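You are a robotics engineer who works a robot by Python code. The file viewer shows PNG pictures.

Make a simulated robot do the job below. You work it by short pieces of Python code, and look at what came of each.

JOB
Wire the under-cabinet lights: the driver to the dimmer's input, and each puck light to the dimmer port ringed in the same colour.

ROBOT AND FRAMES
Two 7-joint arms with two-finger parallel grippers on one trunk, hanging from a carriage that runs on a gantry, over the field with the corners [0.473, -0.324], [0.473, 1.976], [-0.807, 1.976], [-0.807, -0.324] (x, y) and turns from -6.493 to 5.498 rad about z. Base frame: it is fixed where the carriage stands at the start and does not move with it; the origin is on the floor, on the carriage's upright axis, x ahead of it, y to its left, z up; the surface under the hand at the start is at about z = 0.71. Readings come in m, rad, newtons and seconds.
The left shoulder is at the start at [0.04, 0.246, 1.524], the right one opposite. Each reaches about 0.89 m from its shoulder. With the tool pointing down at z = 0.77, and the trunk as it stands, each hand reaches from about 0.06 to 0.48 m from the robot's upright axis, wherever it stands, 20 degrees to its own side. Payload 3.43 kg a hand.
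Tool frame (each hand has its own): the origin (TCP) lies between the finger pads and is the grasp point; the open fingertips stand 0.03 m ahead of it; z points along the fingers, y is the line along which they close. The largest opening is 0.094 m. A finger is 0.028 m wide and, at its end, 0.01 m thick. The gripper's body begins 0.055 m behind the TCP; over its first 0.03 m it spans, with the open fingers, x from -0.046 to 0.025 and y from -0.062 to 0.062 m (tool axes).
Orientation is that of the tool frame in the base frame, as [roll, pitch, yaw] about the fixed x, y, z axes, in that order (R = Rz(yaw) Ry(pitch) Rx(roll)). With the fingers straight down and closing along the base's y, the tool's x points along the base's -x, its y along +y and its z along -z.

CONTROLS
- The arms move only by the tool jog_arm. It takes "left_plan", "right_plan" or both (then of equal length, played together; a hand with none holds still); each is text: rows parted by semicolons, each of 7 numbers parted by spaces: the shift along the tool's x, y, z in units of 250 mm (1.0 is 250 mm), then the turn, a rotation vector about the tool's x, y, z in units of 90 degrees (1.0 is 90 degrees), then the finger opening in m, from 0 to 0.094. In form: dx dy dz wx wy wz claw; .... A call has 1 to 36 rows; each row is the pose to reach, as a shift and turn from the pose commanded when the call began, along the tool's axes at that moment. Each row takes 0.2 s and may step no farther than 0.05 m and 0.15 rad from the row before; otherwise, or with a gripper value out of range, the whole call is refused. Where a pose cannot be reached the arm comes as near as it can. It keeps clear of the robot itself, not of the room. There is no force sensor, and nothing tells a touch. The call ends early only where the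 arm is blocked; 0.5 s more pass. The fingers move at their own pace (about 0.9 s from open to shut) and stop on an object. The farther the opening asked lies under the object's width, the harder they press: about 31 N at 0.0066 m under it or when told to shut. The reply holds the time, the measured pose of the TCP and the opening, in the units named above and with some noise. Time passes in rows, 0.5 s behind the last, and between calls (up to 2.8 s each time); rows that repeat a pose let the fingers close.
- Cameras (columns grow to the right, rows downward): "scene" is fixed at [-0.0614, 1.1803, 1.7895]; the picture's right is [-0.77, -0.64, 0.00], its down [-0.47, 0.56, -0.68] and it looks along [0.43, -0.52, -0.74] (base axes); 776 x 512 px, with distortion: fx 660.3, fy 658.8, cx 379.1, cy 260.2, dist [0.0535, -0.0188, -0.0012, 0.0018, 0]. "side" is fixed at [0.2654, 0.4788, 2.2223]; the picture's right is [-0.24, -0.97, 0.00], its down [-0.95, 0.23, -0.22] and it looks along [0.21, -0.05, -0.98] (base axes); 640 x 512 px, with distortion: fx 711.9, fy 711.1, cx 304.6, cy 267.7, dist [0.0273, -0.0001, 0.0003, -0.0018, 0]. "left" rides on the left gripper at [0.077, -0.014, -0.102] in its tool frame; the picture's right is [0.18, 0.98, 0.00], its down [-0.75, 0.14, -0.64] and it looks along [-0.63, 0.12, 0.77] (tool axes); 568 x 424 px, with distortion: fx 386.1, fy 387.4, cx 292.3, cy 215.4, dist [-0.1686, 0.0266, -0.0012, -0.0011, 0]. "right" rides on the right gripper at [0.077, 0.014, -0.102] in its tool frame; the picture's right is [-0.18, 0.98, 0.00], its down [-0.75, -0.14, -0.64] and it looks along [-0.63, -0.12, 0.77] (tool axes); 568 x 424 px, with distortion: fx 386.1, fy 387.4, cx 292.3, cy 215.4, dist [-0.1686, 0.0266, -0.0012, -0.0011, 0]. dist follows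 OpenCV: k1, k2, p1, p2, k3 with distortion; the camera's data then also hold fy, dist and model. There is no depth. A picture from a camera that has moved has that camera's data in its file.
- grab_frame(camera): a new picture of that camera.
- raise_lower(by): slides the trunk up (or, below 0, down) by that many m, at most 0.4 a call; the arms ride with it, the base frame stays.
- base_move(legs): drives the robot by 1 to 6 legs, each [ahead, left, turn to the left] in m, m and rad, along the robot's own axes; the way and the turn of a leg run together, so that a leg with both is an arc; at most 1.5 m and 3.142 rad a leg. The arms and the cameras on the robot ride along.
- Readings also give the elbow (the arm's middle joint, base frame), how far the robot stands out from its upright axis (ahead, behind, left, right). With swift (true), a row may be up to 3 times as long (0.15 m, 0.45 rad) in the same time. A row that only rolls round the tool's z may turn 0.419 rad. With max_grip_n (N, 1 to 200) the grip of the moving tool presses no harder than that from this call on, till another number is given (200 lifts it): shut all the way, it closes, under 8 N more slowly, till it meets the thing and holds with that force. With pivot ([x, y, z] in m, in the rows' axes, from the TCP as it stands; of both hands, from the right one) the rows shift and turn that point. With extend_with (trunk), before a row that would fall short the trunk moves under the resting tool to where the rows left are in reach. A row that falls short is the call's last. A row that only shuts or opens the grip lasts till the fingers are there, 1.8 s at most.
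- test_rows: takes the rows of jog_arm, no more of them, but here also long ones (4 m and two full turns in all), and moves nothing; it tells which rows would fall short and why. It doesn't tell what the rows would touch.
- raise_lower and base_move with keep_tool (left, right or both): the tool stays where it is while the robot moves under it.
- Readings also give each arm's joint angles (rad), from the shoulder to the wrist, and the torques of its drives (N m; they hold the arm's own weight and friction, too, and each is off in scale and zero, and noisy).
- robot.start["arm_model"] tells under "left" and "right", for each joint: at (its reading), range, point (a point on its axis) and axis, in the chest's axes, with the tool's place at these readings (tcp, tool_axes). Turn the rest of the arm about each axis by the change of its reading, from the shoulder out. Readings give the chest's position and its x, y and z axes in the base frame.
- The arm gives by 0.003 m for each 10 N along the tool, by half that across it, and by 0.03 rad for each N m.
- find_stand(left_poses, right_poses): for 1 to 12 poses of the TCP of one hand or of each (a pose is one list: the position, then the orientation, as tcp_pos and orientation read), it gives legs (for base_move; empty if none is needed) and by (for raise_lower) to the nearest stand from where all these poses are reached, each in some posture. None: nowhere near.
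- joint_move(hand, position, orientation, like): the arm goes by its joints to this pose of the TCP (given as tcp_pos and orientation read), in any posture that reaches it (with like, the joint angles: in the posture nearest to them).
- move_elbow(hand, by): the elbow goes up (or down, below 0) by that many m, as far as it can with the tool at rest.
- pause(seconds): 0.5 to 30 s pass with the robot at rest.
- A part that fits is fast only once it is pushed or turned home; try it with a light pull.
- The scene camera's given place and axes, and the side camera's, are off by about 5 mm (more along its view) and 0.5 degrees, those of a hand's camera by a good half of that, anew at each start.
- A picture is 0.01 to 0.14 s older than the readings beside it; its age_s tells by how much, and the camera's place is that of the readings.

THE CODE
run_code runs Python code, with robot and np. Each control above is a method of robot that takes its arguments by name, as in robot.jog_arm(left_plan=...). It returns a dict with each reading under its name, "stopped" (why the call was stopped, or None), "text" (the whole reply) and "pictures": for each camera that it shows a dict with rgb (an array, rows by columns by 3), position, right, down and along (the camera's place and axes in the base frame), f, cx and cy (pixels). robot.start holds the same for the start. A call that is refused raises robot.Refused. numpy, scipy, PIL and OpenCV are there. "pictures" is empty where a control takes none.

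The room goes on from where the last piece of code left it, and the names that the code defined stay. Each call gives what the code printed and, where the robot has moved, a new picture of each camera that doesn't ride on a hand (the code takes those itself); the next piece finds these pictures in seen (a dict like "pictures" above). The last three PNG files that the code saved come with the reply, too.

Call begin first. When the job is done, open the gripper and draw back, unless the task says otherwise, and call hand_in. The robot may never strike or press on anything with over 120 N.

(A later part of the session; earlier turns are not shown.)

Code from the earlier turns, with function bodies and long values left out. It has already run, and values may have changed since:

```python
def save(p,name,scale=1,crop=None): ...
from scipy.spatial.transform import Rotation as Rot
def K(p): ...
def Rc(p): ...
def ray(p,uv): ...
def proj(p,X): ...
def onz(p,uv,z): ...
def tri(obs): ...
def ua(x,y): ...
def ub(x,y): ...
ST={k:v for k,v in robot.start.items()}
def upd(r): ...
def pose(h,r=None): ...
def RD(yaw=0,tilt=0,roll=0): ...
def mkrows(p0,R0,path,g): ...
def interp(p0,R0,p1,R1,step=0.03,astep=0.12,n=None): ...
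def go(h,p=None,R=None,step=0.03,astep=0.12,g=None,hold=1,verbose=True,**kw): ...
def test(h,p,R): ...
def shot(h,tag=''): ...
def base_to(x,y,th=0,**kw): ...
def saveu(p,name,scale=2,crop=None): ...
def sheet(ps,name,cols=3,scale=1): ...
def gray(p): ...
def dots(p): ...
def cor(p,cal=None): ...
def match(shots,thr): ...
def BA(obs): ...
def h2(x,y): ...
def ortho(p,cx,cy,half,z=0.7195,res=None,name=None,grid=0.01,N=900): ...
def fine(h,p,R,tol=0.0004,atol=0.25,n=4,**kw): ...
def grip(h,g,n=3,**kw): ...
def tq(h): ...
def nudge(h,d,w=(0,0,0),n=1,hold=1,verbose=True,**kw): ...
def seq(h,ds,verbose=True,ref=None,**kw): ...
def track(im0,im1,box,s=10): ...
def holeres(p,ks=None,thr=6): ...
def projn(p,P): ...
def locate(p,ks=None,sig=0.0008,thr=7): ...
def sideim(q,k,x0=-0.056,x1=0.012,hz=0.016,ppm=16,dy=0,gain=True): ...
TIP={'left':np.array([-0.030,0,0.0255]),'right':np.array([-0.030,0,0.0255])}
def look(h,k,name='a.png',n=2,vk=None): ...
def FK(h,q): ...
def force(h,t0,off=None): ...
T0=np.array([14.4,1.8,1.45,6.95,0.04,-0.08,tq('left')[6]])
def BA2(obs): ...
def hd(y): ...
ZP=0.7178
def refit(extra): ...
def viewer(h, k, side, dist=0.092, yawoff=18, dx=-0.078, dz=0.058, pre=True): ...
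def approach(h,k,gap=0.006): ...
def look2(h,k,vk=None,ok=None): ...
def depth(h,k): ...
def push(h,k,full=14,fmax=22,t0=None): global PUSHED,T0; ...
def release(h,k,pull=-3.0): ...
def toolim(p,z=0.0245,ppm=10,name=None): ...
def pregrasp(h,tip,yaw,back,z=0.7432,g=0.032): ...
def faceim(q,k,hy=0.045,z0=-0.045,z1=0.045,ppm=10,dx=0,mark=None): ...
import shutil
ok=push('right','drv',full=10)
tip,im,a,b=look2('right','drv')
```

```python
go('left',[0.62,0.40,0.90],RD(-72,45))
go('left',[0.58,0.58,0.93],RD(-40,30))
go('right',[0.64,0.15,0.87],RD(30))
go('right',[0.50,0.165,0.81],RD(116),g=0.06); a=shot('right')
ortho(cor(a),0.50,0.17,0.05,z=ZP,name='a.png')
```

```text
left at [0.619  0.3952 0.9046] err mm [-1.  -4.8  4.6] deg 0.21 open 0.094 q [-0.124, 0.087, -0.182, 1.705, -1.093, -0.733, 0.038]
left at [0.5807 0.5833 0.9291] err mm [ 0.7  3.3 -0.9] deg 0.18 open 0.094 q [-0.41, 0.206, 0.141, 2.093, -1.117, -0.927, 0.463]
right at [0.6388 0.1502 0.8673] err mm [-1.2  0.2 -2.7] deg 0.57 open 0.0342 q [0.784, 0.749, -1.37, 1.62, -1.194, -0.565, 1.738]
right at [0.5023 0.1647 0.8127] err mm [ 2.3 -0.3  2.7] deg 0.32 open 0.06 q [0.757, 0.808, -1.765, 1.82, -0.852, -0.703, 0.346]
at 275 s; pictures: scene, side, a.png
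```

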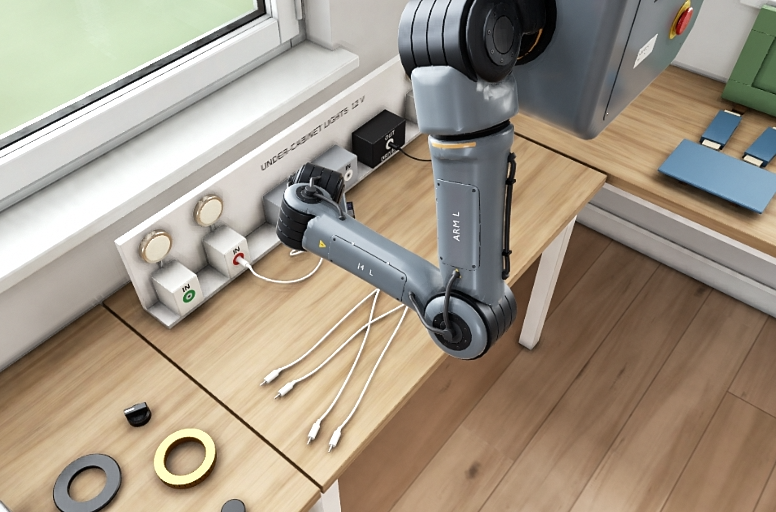

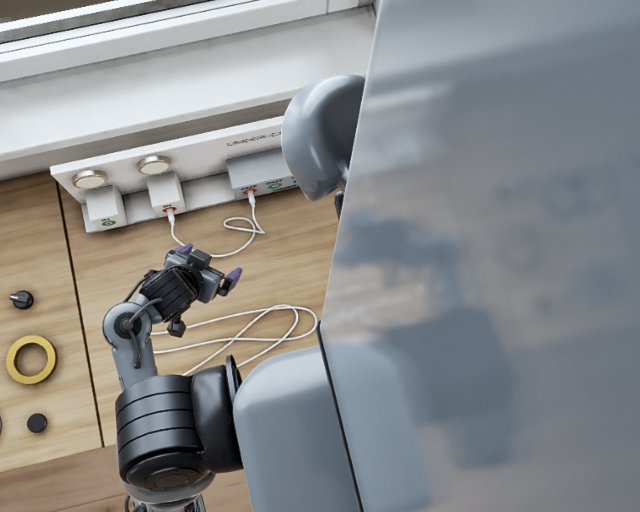

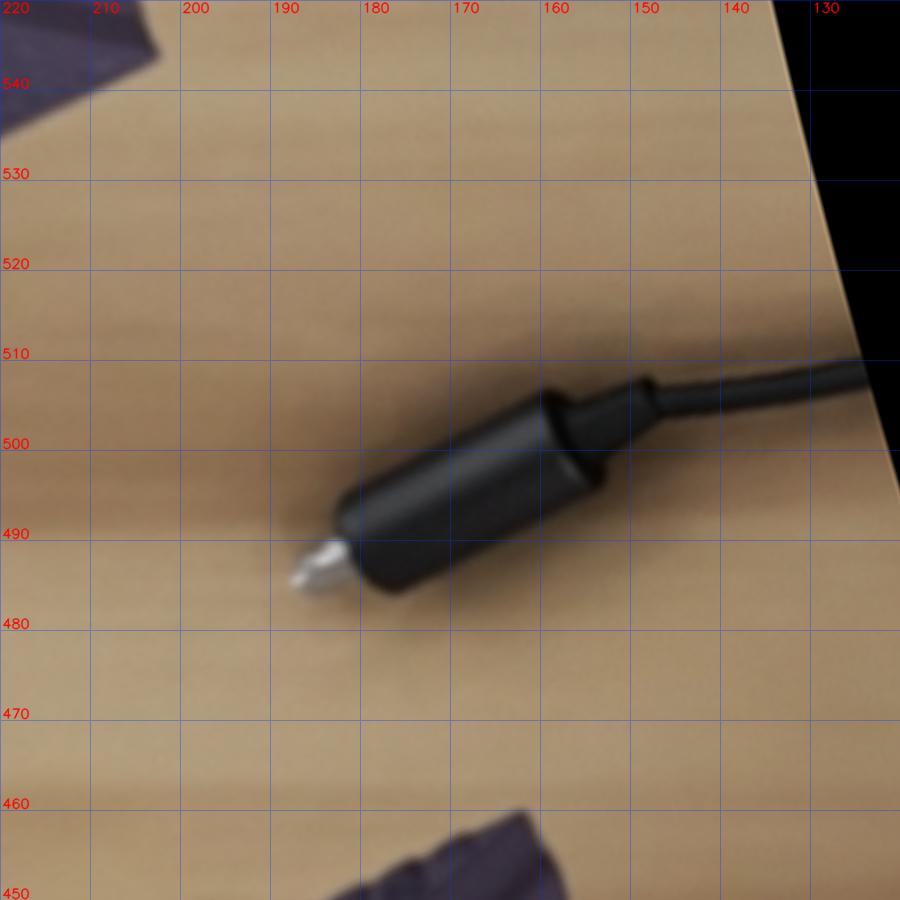

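```python
P,R=pregrasp('right',(0.4855,0.1875),116,0.028,z=0.7428)
```

```text
right at [0.4977 0.163  0.7785] err mm [-0.1  0.7  0.7] deg 0.32 open 0.0324 q [0.71, 0.77, -1.789, 1.714, -0.744, -0.686, 0.257]
right at [0.4956 0.162  0.753 ] err mm [-2.2 -0.3 -1.8] deg 0.63 open 0.0324 q [0.684, 0.738, -1.805, 1.632, -0.677, -0.651, 0.194]
right at [0.5    0.1625 0.7433] err mm [2.2 0.2 0.5] deg 0.37 open 0.0324 q [0.674, 0.716, -1.808, 1.588, -0.654, -0.646, 0.175]
F [-0.0337  0.4053 -1.6215]
at 278 s; pictures: scene, side, a.png
```

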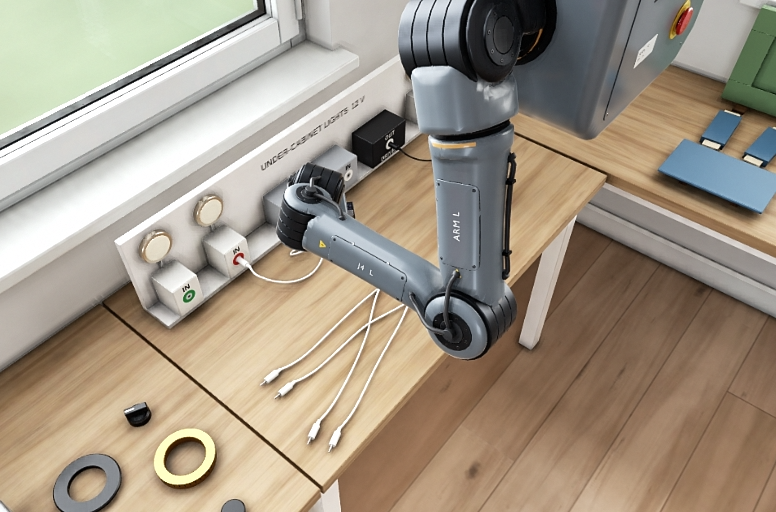

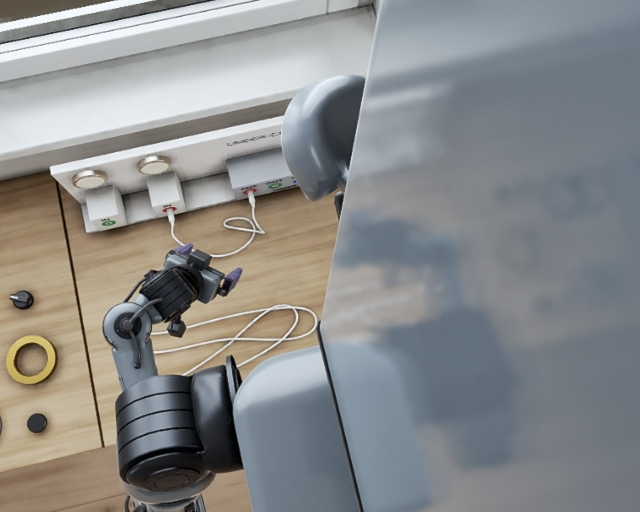

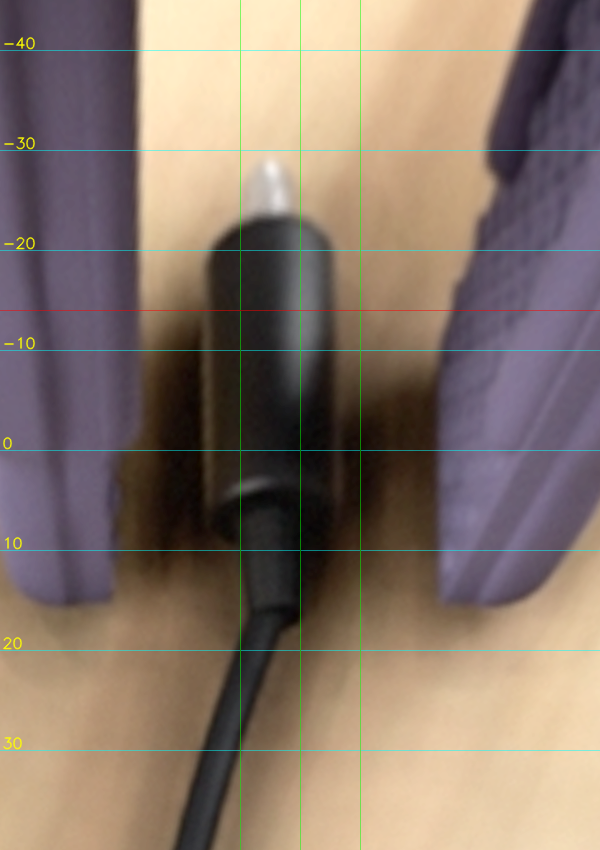

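```python
grip('right',0.0)
TIP['right']=np.array([-0.029,0.0004,0.0252])
go('right',P+[0,0,0.04],R,step=0.01)
go('right',[0.57,0.21,0.82],RD(70),step=0.015,astep=0.08)
go('right',[0.65,0.26,0.82],RD(15),step=0.015,astep=0.08)
go('right',[0.70,0.295,0.80],RD(0),step=0.015,astep=0.08)
base_to(0.27,0.52,keep_tool='right')
e=[shot('right')]
viewer('left','di',1)
e.append(shot('left')); refit(e)
approach('right','di',gap=0.005)
tip,im,a,b=look2('right','di'); saveu(b,'b.png',2)
```

```text
right opening 0.0119 [0.5002 0.1625 0.7433]
right at [0.4951 0.1628 0.7837] err mm [-2.7  0.5  0.9] deg 0.21 open 0.0119 q [0.719, 0.784, -1.794, 1.74, -0.749, -0.693, 0.26]
right at [0.5712 0.2107 0.8184] err mm [ 1.2  0.7 -1.6] deg 0.35 open 0.0119 q [0.691, 0.644, -1.494, 1.641, -1.068, -0.7, 1.122]
right at [0.6497 0.2573 0.8217] err mm [-0.3 -2.7  1.7] deg 0.21 open 0.0119 q [0.658, 0.417, -1.23, 1.332, -1.199, -0.744, 1.925]
right at [0.7006 0.2965 0.8005] err mm [0.6 1.5 0.5] deg 0.57 open 0.0119 q [0.702, 0.211, -1.185, 0.983, -1.096, -0.749, 1.979]
base [0.2697, 0.5182, -0.003] [0.6009 0.7212 0.9289] [0.7006 0.293  0.8001]
left at [0.6618 0.4351 0.8604] err mm [ 0.  -2.  -0.4] deg 0.16 open 0.094 q [-0.014, -0.031, -0.393, 1.419, -0.74, -0.705, -0.18]
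left at [0.6804 0.3993 0.8218] err mm [-1.4  2.2  1. ] deg 0.13 open 0.094 q [0.101, -0.103, -0.454, 1.141, -0.602, -0.59, -0.29]
rms px 0.07713439071307526 D sd [0.0006 0.0006 0.0005]
{'left': array([ 0.0015,  0.0006, -0.0056, -0.0058, -0.0013,  0.0015]), 'right': array([ 0.0007,  0.0031,  0.0036, -0.0037,  0.0014,  0.0006])}
{'pg': array([0.7598, 0.7819, 0.7628]), 'pr': array([0.7597, 0.6518, 0.7627]), 'dr': array([0.76  , 0.4764, 0.7625]), 'dg': array([0.7599, 0.4213, 0.7625]), 'db': array([0.7599, 0.3662, 0.7625]), 'di': array([0.7599, 0.305 , 0.7626]), 'drv': array([0.7596, 0.1509, 0.7626]), 'pb': array([ 0.7591, -0.0288,  0.7627])}
right at [0.7156 0.3048 0.7884] err mm [-2.3  0.2  0.6] deg 0.31 open 0.0119 q [0.646, 0.489, -1.157, 1.115, -1.047, -0.632, 1.85]
right at [0.7264 0.3023 0.7869] err mm [ 0.5 -2.3 -0.9] deg 0.43 open 0.0119 q [0.667, 0.468, -1.155, 1.061, -1.049, -0.609, 1.815]
own: tip-hole mm [-3.81 -2.85 -0.63] corr [ 0.7 -0.8  0.3] ['db'] | viewer [-0.4 -0.  -0.6] | rot [0.26 0.12 0.32]
at 297 s; pictures: scene, side, a.png, b.png
```

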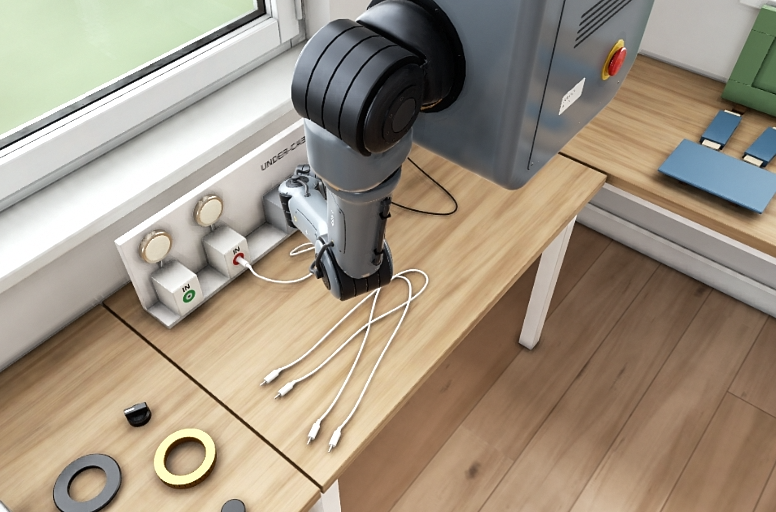

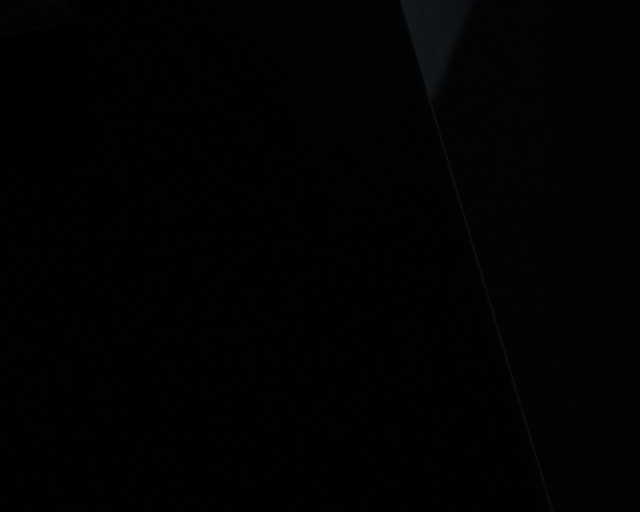

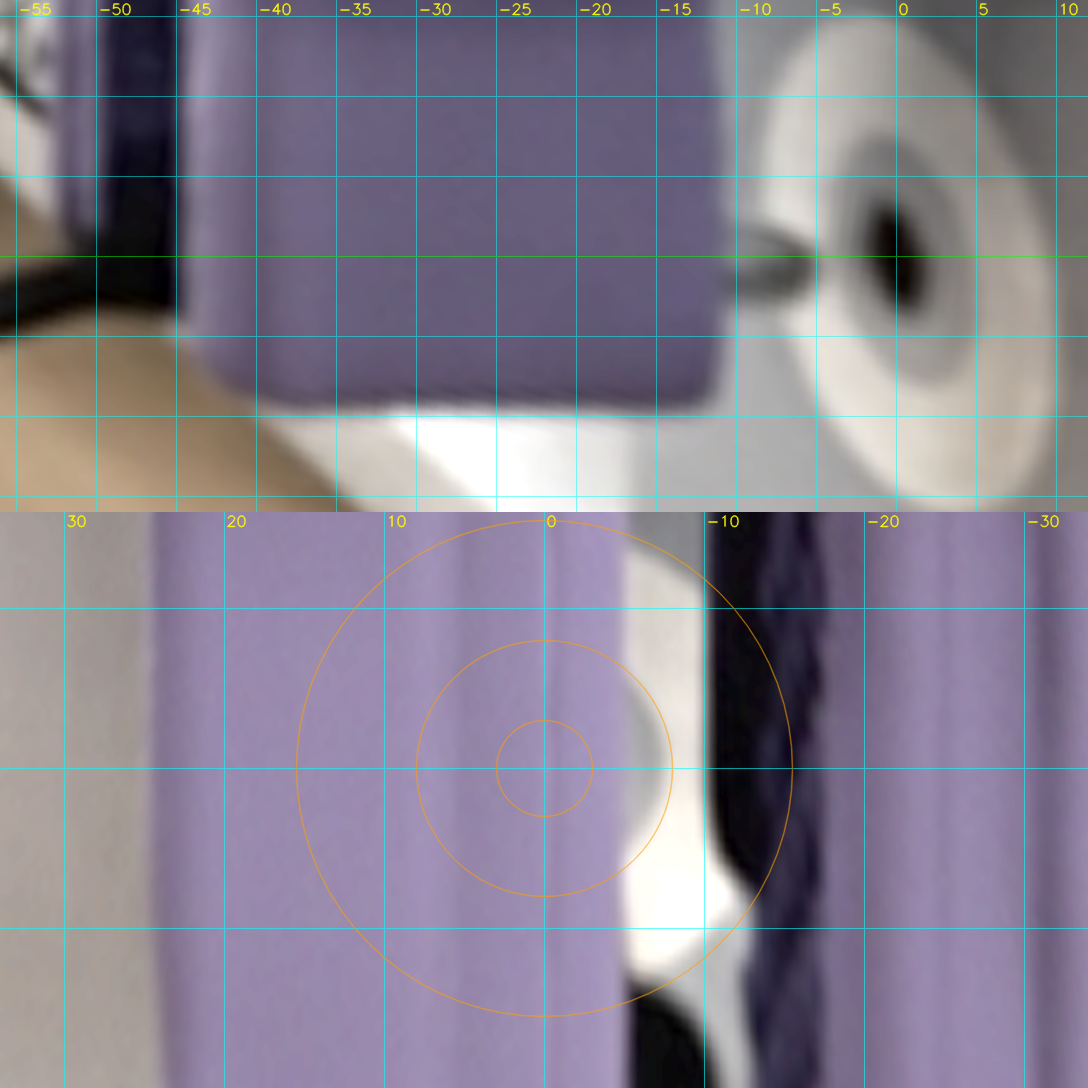

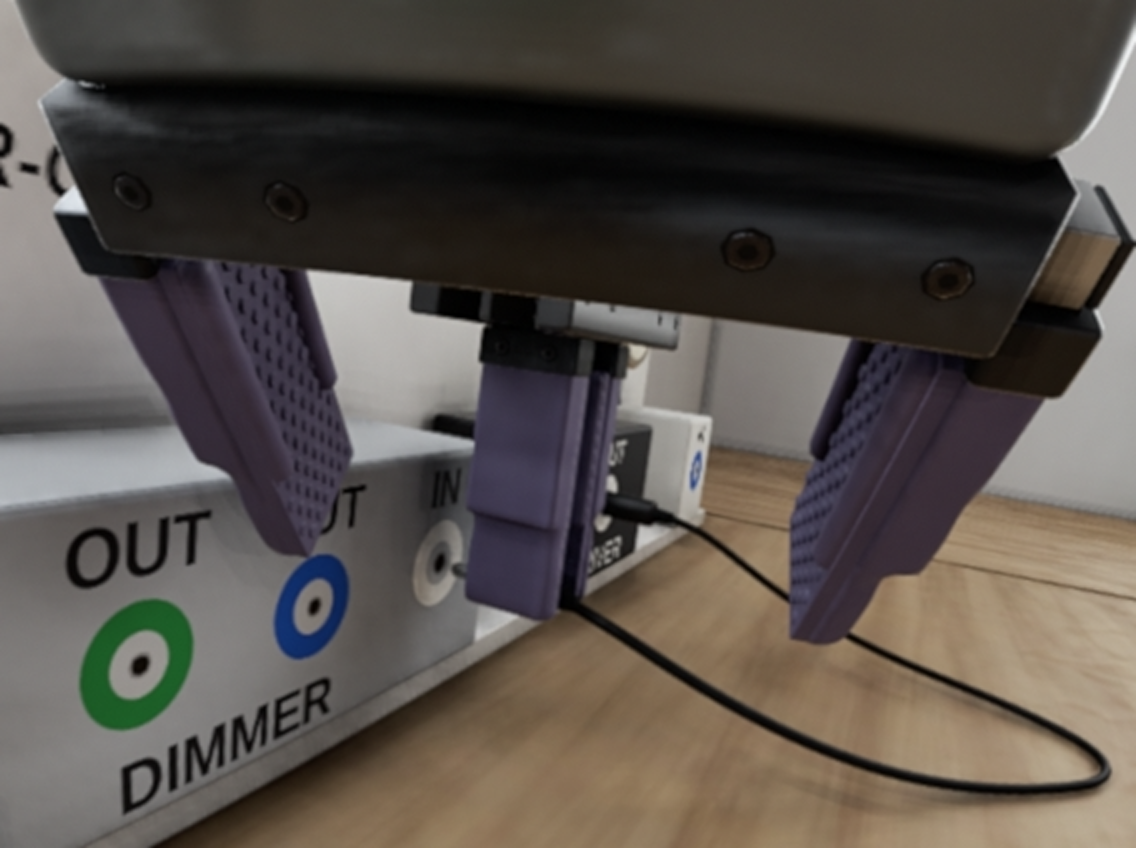

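```python
nudge('right',[0.0008,0.0028,0.0014],n=3)
tip,im,a,b=look2('right','di')
```

```text
cmd [0.8 2.8 1.4] got [1.7 4.5 0.8] rot [0. 0. 0.] at [0.7281 0.3068 0.7877] tq [17.85  2.39  6.27  5.35 -0.07  0.17]
own: tip-hole mm [-2.41  1.61 -0.08] corr [ 0.4 -0.8  0. ] ['db'] | viewer [-0.2  0.  -0.5] | rot [0.26 0.12 0.32]
at 298 s; pictures: scene, side, a.png
```

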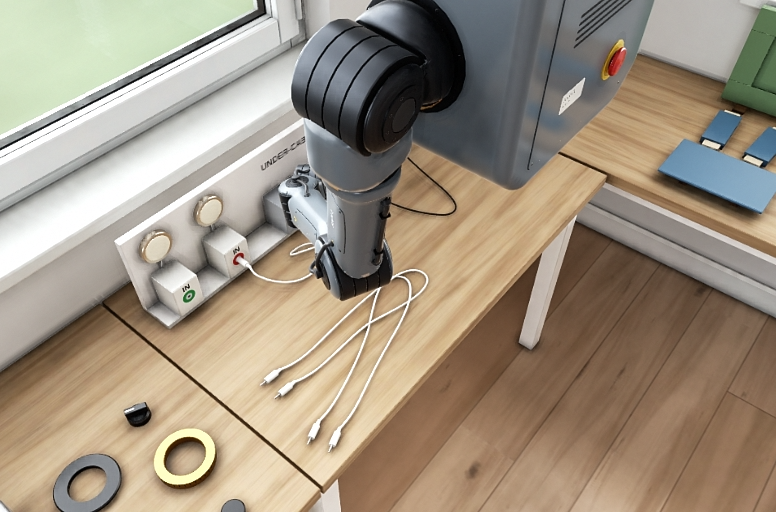

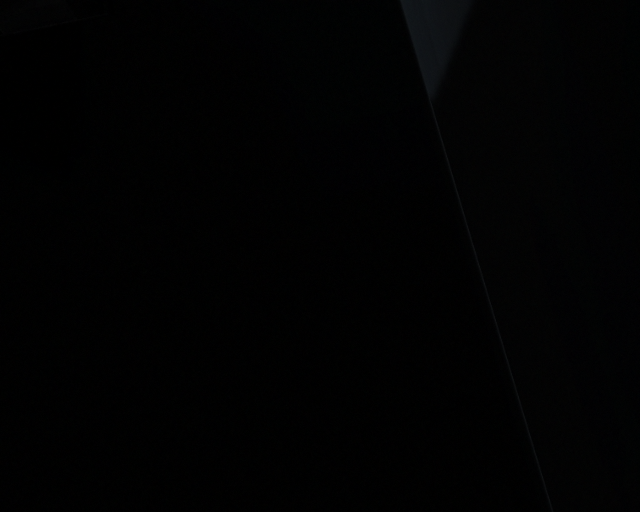

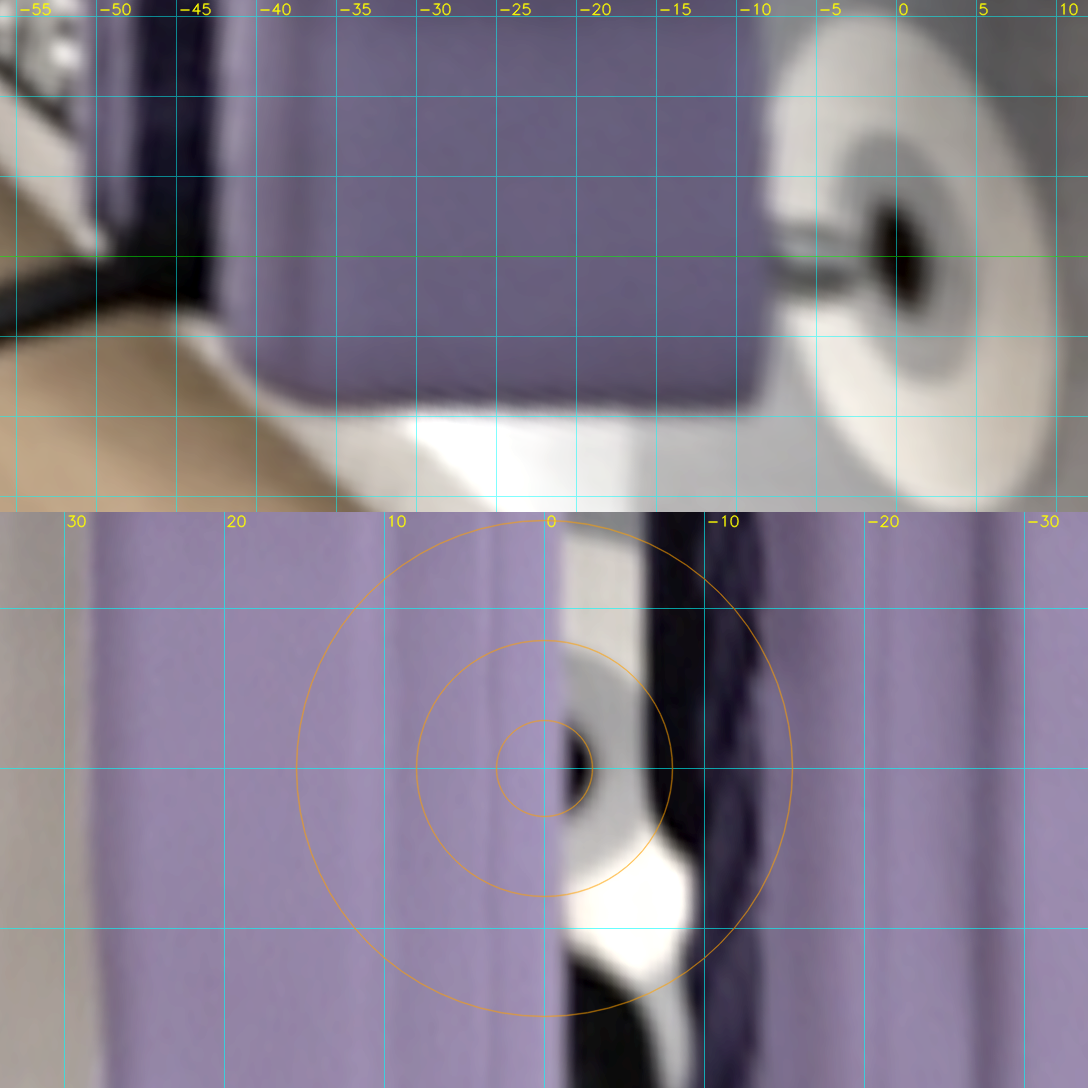

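```python
nudge('right',[0.0005,-0.0010,0.0],n=2)
tip,im,a,b=look2('right','di')
```

```text
cmd [ 0.5 -1.   0. ] got [-0.3 -1.6  1.1] rot [-0.11 -0.    0.  ] at [0.7278 0.3052 0.7888] tq [17.19  2.62  6.58  5.47 -0.04  0.19]
own: tip-hole mm [-2.07  0.37  1.7 ] corr [ 1.1 -0.4  0.7] ['db'] | viewer [-0.4 -0.  -0.6] | rot [0.15 0.12 0.32]
at 299 s; pictures: scene, side, a.png
```

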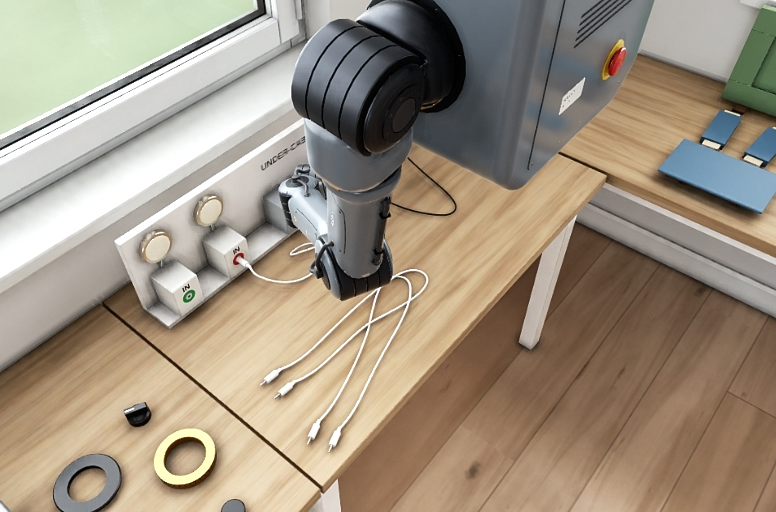

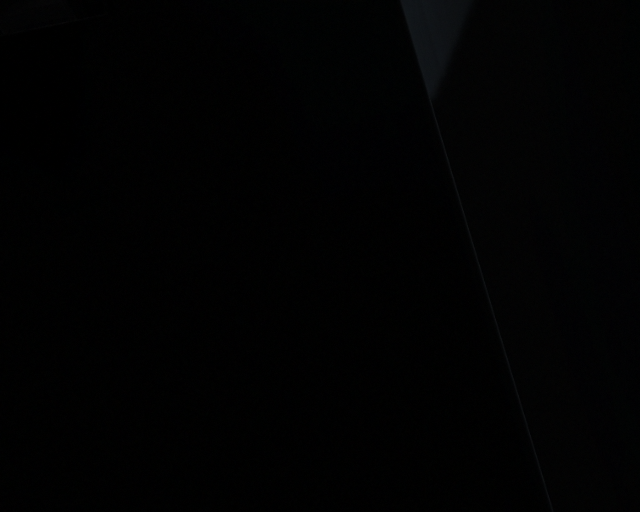

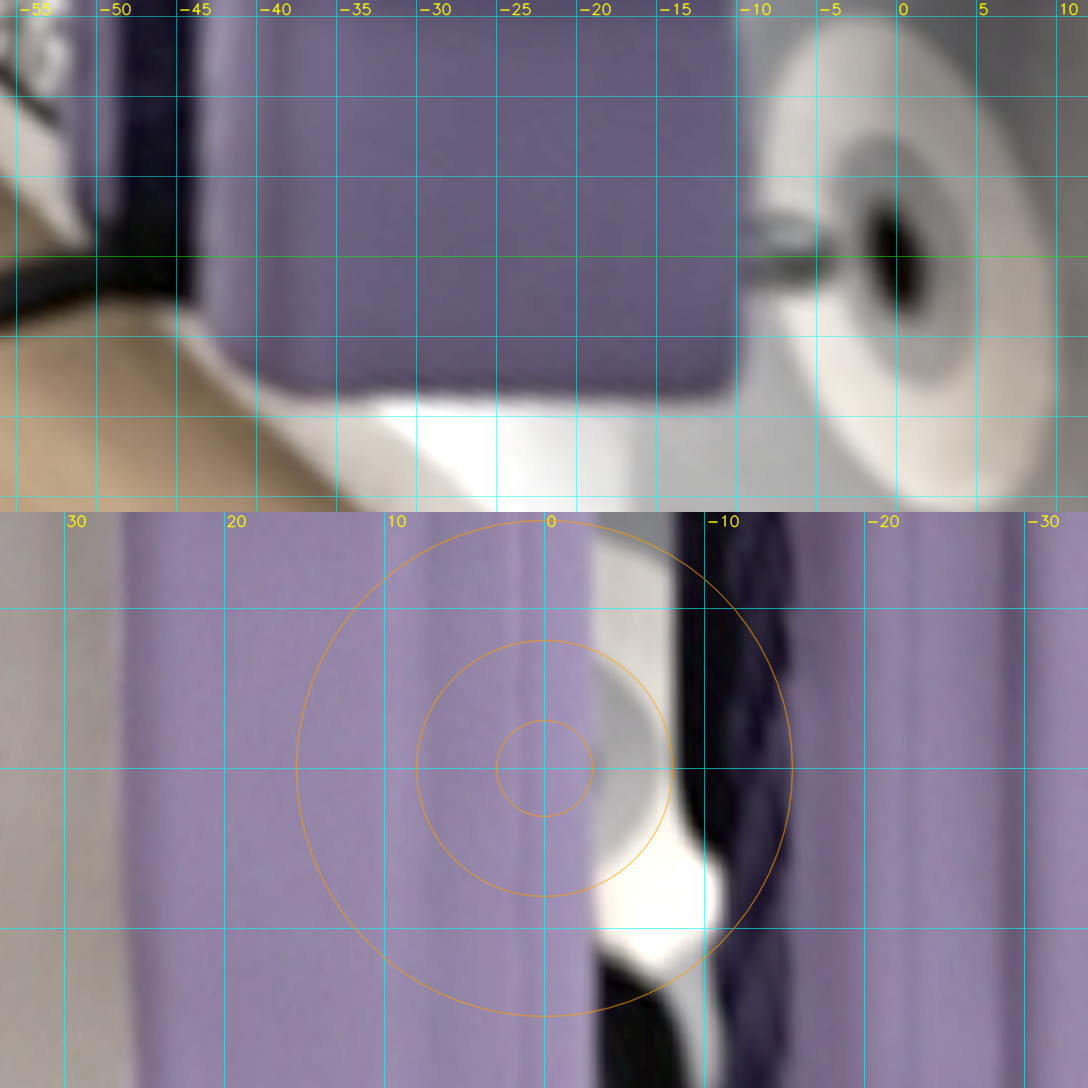

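```python
TIP['right']=np.array([-0.0285,0.0004,0.0256])
ok=push('right','di',full=10); print(ok)
if ok:
    nudge('right',[0.002,0,0],n=2,verbose=False); print(depth('right','di'),force('right',T0))
    release('right','di')
tip,im,a,b=look2('right','di'); saveu(b,'b.png',2)
```

```text
2 depth [-1.8  1.7  0.8] F [ 0.1 -0.1 -0.2]
4 depth [-0.   0.5 -0.1] F [ 1.2  1.6 -1. ]
6 depth [0.8 1.1 1. ] F [ 2.4  2.2 -2. ]
8 depth [ 2.4  1.3 -0.8] F [ 3.6  1.8 -2.2]
10 depth [ 3.1  0.3 -0.5] F [ 5.9  0.7 -3.1]
12 depth [4.5 0.5 0.1] F [ 7.2  1.2 -4.3]
14 depth [4.5 0.  0.4] F [ 9.5  1.2 -5.1]
16 depth [ 6.1 -0.8 -0.3] F [11.7  1.2 -6.5]
18 depth [8.4 0.5 0.7] F [10.   1.9 -6. ]
20 depth [ 9.  -0.4  0.2] F [12.   1.6 -7.1]
22 depth [ 9.1 -0.5  0.2] F [16.   1.8 -9.6]
True
[ 9.084  -0.3858 -0.0527] [ 18.4284   1.427  -11.2574]
ease [ 9.1 -0.5 -0.1] [ 16.4   1.6 -10.1]
ease [ 9.1 -0.4 -0.1] [12.5  1.6 -7.1]
ease [ 9.  -0.4 -0.1] [ 9.3  2.5 -5.5]
ease [ 9.1 -0.4  0. ] [ 5.7  1.9 -3.2]
ease [ 9.1 -0.5 -0.1] [ 3.3  1.9 -1.1]
ease [ 9.  -0.4  0.1] [-0.7  1.9  0.4]
ease [ 9.4  0.4 -0.9] [-2.5  2.4  1.4]
ease [ 9.4  0.4 -0.8] [-3.9  1.7  1.8]
re-press [ 4.6758  1.961  -2.2834] [ 9.2963  0.6163 -0.9154]
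[-0.8772  1.9913 -0.0003]
right opening 0.034 [0.74   0.3054 0.788 ]
held in pull: True
own: tip-hole mm [ 1.34 -0.52 51.61] corr [-0.4 -1.2 -0.6] ['db'] | viewer [-0.4 -0.  -0.6] | rot [0.09 0.11 0.21]
at 319 s; pictures: scene, side, a.png, b.png
```

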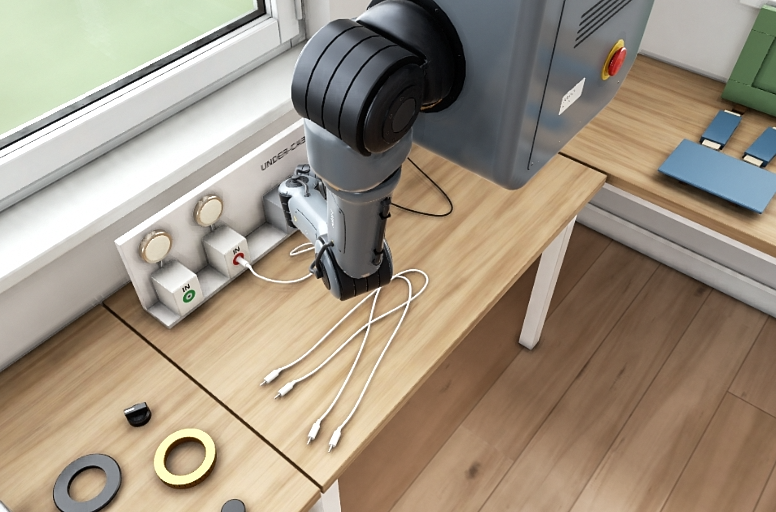

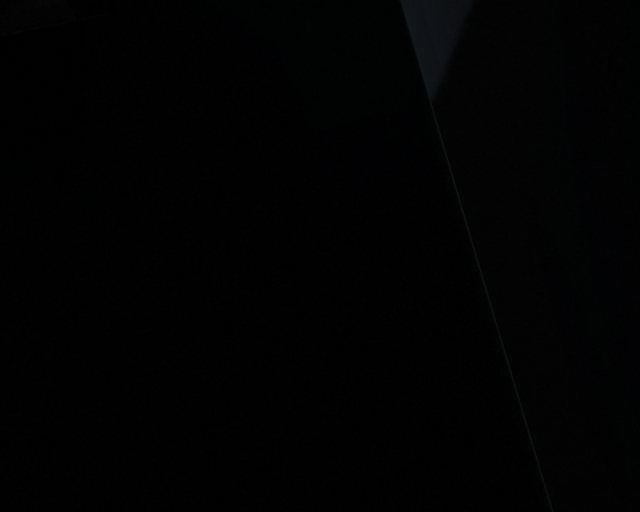

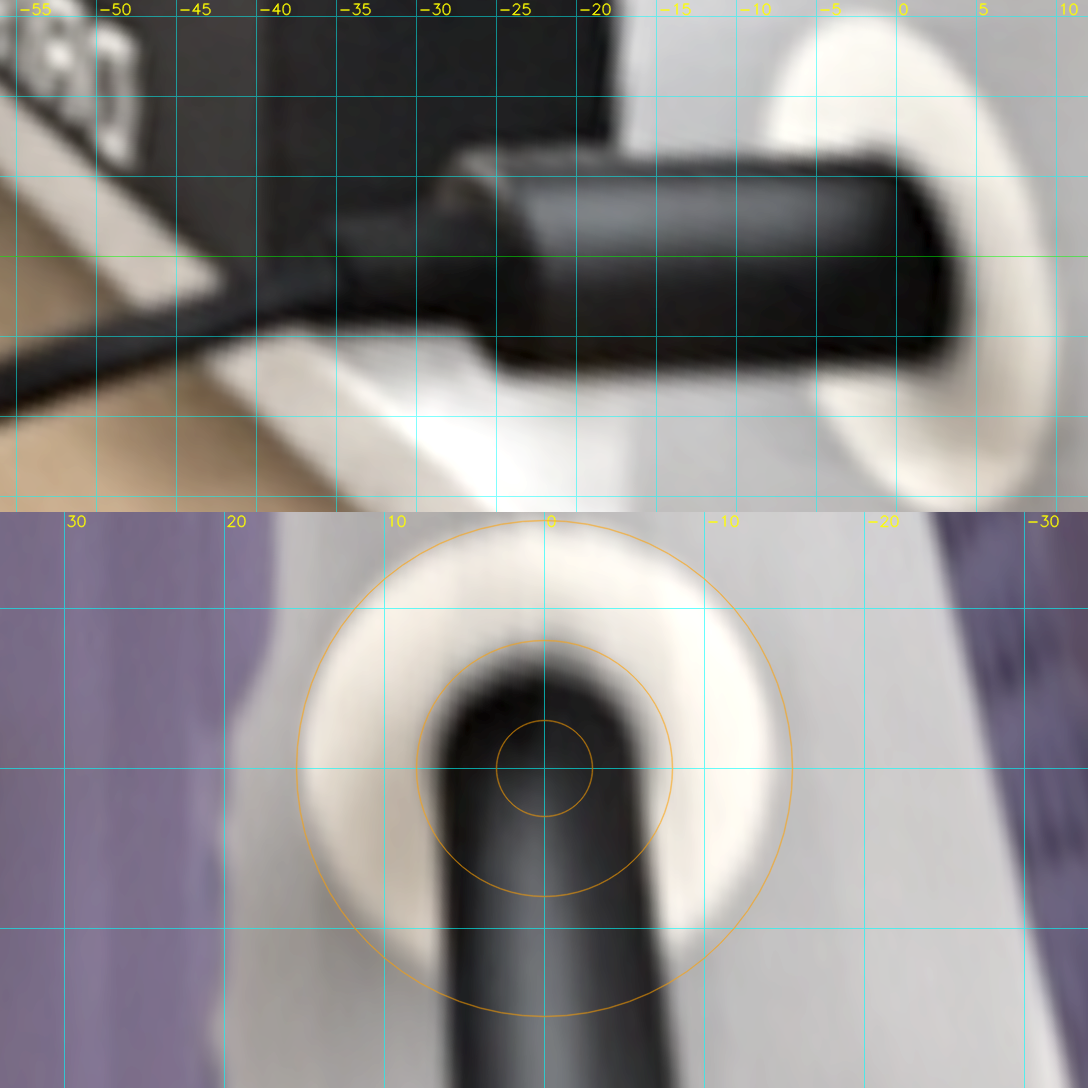

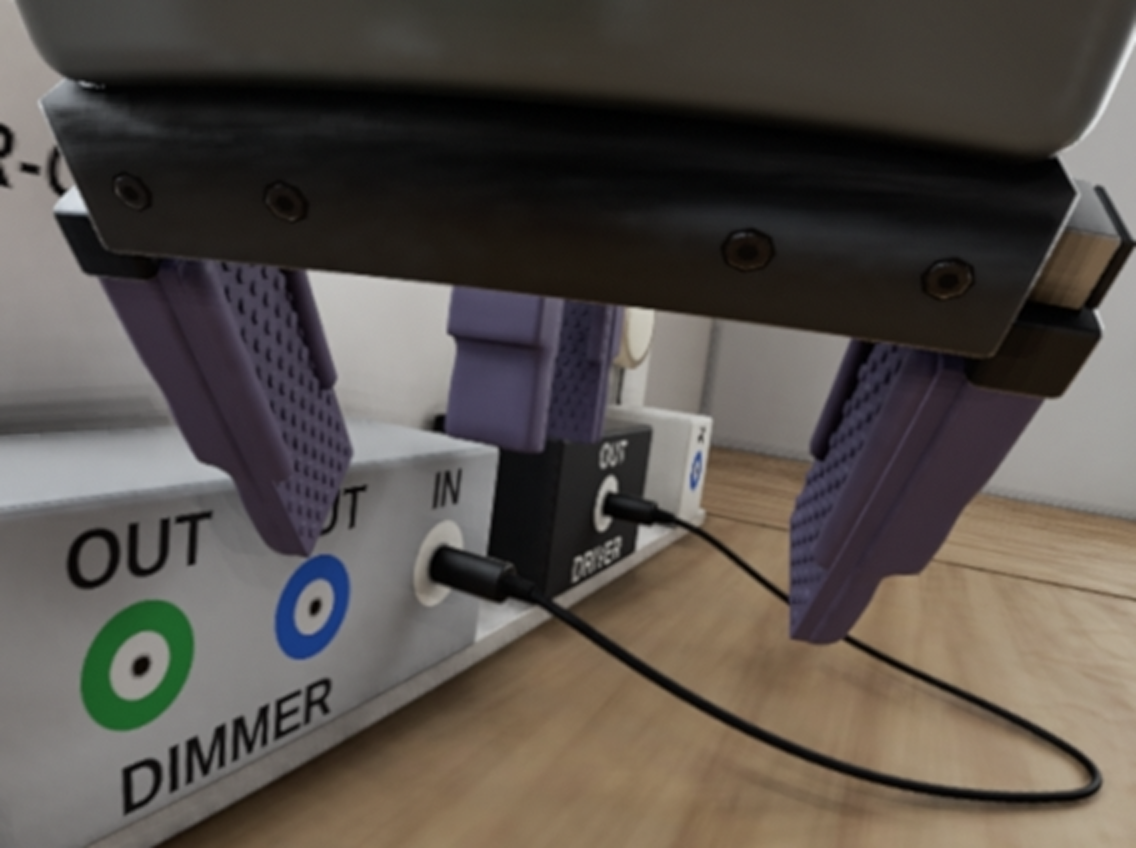

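```python
go('left',[0.62,0.52,0.92],RD(-72,45))
go('right',[0.60,0.25,0.95],RD(0,10))
go('left',[0.58,0.75,0.95],RD(0,10))
base_to(-0.15,0.2)
sd=shot('side'); sc=shot('scene')
ortho(sd,0.55,0.42,(0.3,0.55),z=0.722,grid=0.05,N=1500,name='a.png')
```

```text
left at [0.6201 0.5202 0.9191] err mm [ 0.1  0.2 -0.9] deg 0.09 open 0.094 q [-0.171, 0.103, -0.234, 1.794, -1.063, -0.752, 0.082]
right at [0.6001 0.2517 0.9464] err mm [ 0.1  1.7 -3.6] deg 0.16 open 0.034 q [0.464, 1.019, -1.0, 2.108, -1.285, -0.782, 2.346]
left at [0.58   0.75   0.9507] err mm [0.  0.  0.7] deg 0.21 open 0.094 q [0.778, 0.984, -1.415, 2.176, -1.243, -0.791, 2.583]
base [-0.1414, 0.1983, -0.008] [0.1714 0.432  0.9504] [ 0.1888 -0.0663  0.9482]
at 331 s; pictures: scene, side, a.png
```

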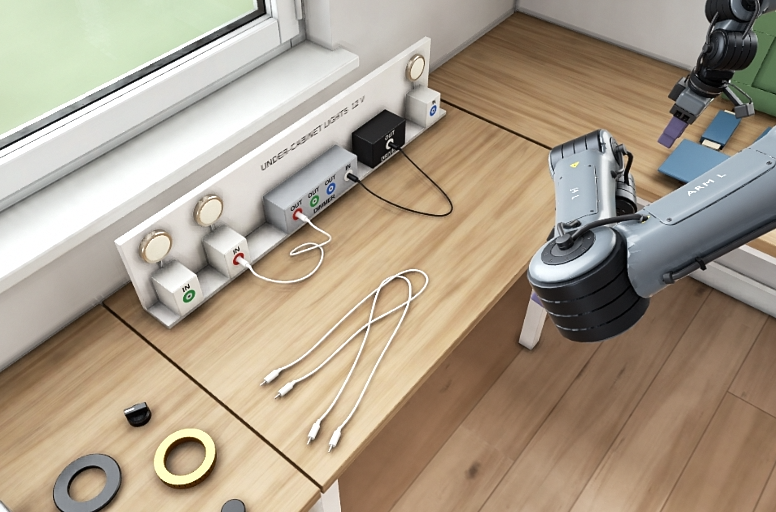

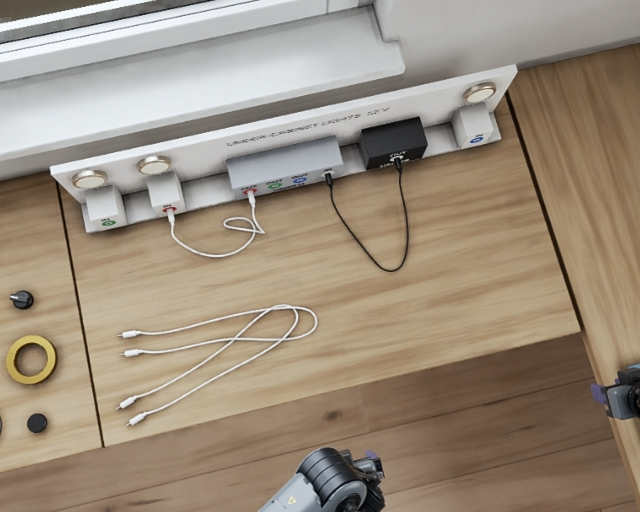

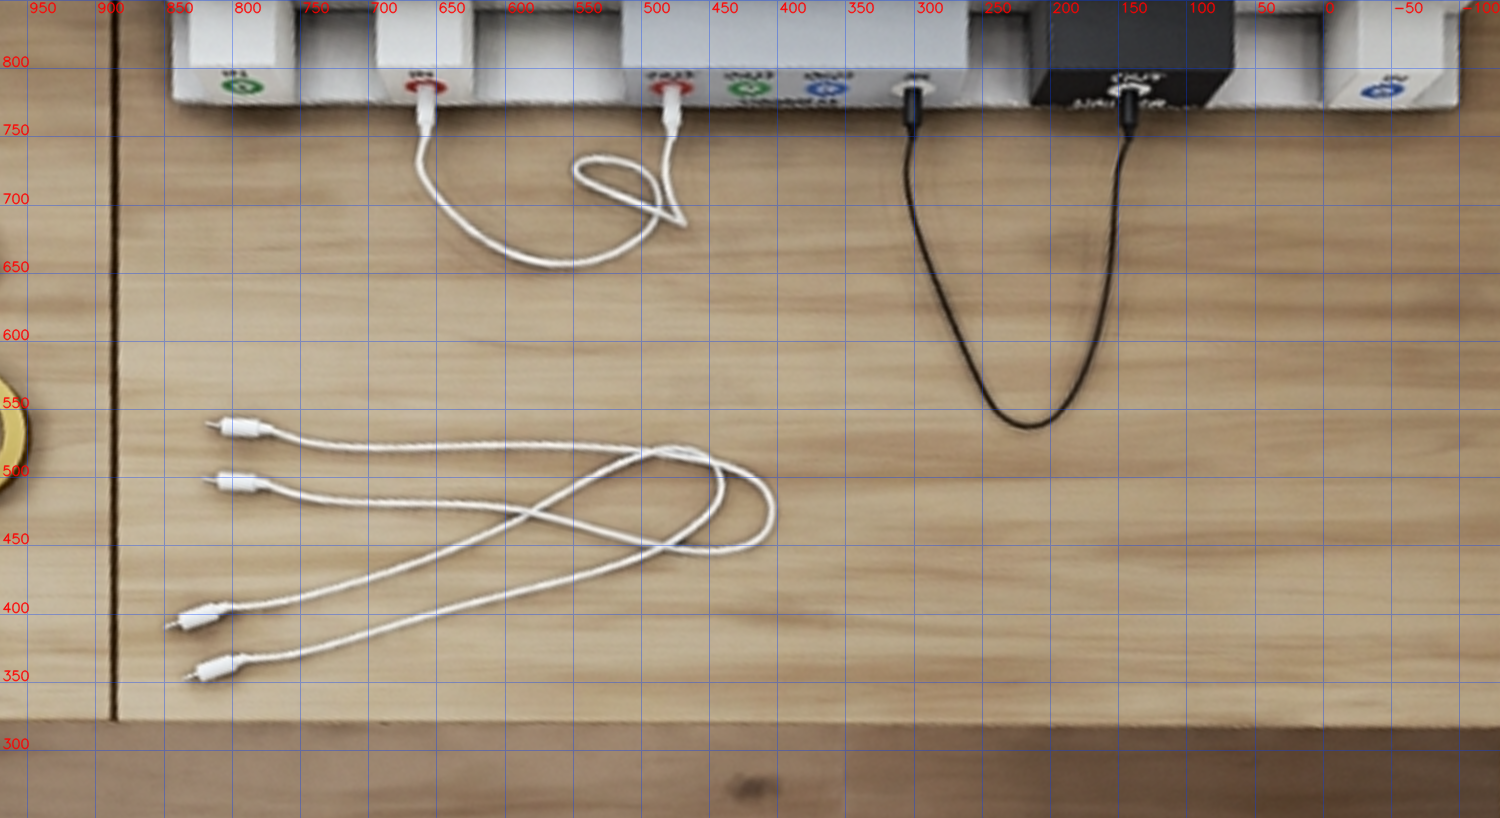

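```python
base_to(0.12,0.52)
def eul(R): return list(Rot.from_matrix(R).as_euler('xyz'))
r=upd(robot.joint_move(hand='left',position=[0.45,0.78,0.93],orientation=eul(RD(95)),like=[-0.3,0.05,0.2,1.9,-0.4,-1.5,1.9])); print(ST['left_joint angles'],ST['left_elbow'],ST['right_elbow'])
go('left',[0.385,0.81,0.80],RD(100,-5),g=0.094); a=shot('left')
go('left',[0.505,0.785,0.80],RD(92,-5)); b=shot('left')
ortho(cor(a),0.375,0.81,0.05,z=ZP,name='a.png');ortho(cor(b),0.505,0.79,0.05,z=ZP,name='b.png')
```

```text
base [0.1314, 0.5235, 0.004] [0.4334 0.7559 0.9503] [0.4565 0.2595 0.9473]
[-0.307, -0.082, 0.115, 2.073, -0.216, -1.761, 1.73] [0.0944, 0.7474, 1.0803] [0.27, 0.0012, 1.2446]
left at [0.3837 0.8109 0.7995] err mm [-1.3  0.9 -0.5] deg 0.30 open 0.094 q [-0.415, -0.208, 0.349, 1.808, -0.222, -1.361, 1.562]
left at [0.5046 0.7833 0.8004] err mm [-0.4 -1.7  0.4] deg 0.54 open 0.094 q [-0.117, -0.079, 0.175, 1.546, -0.147, -1.424, 1.564]
at 341 s; pictures: scene, side, a.png, b.png
```

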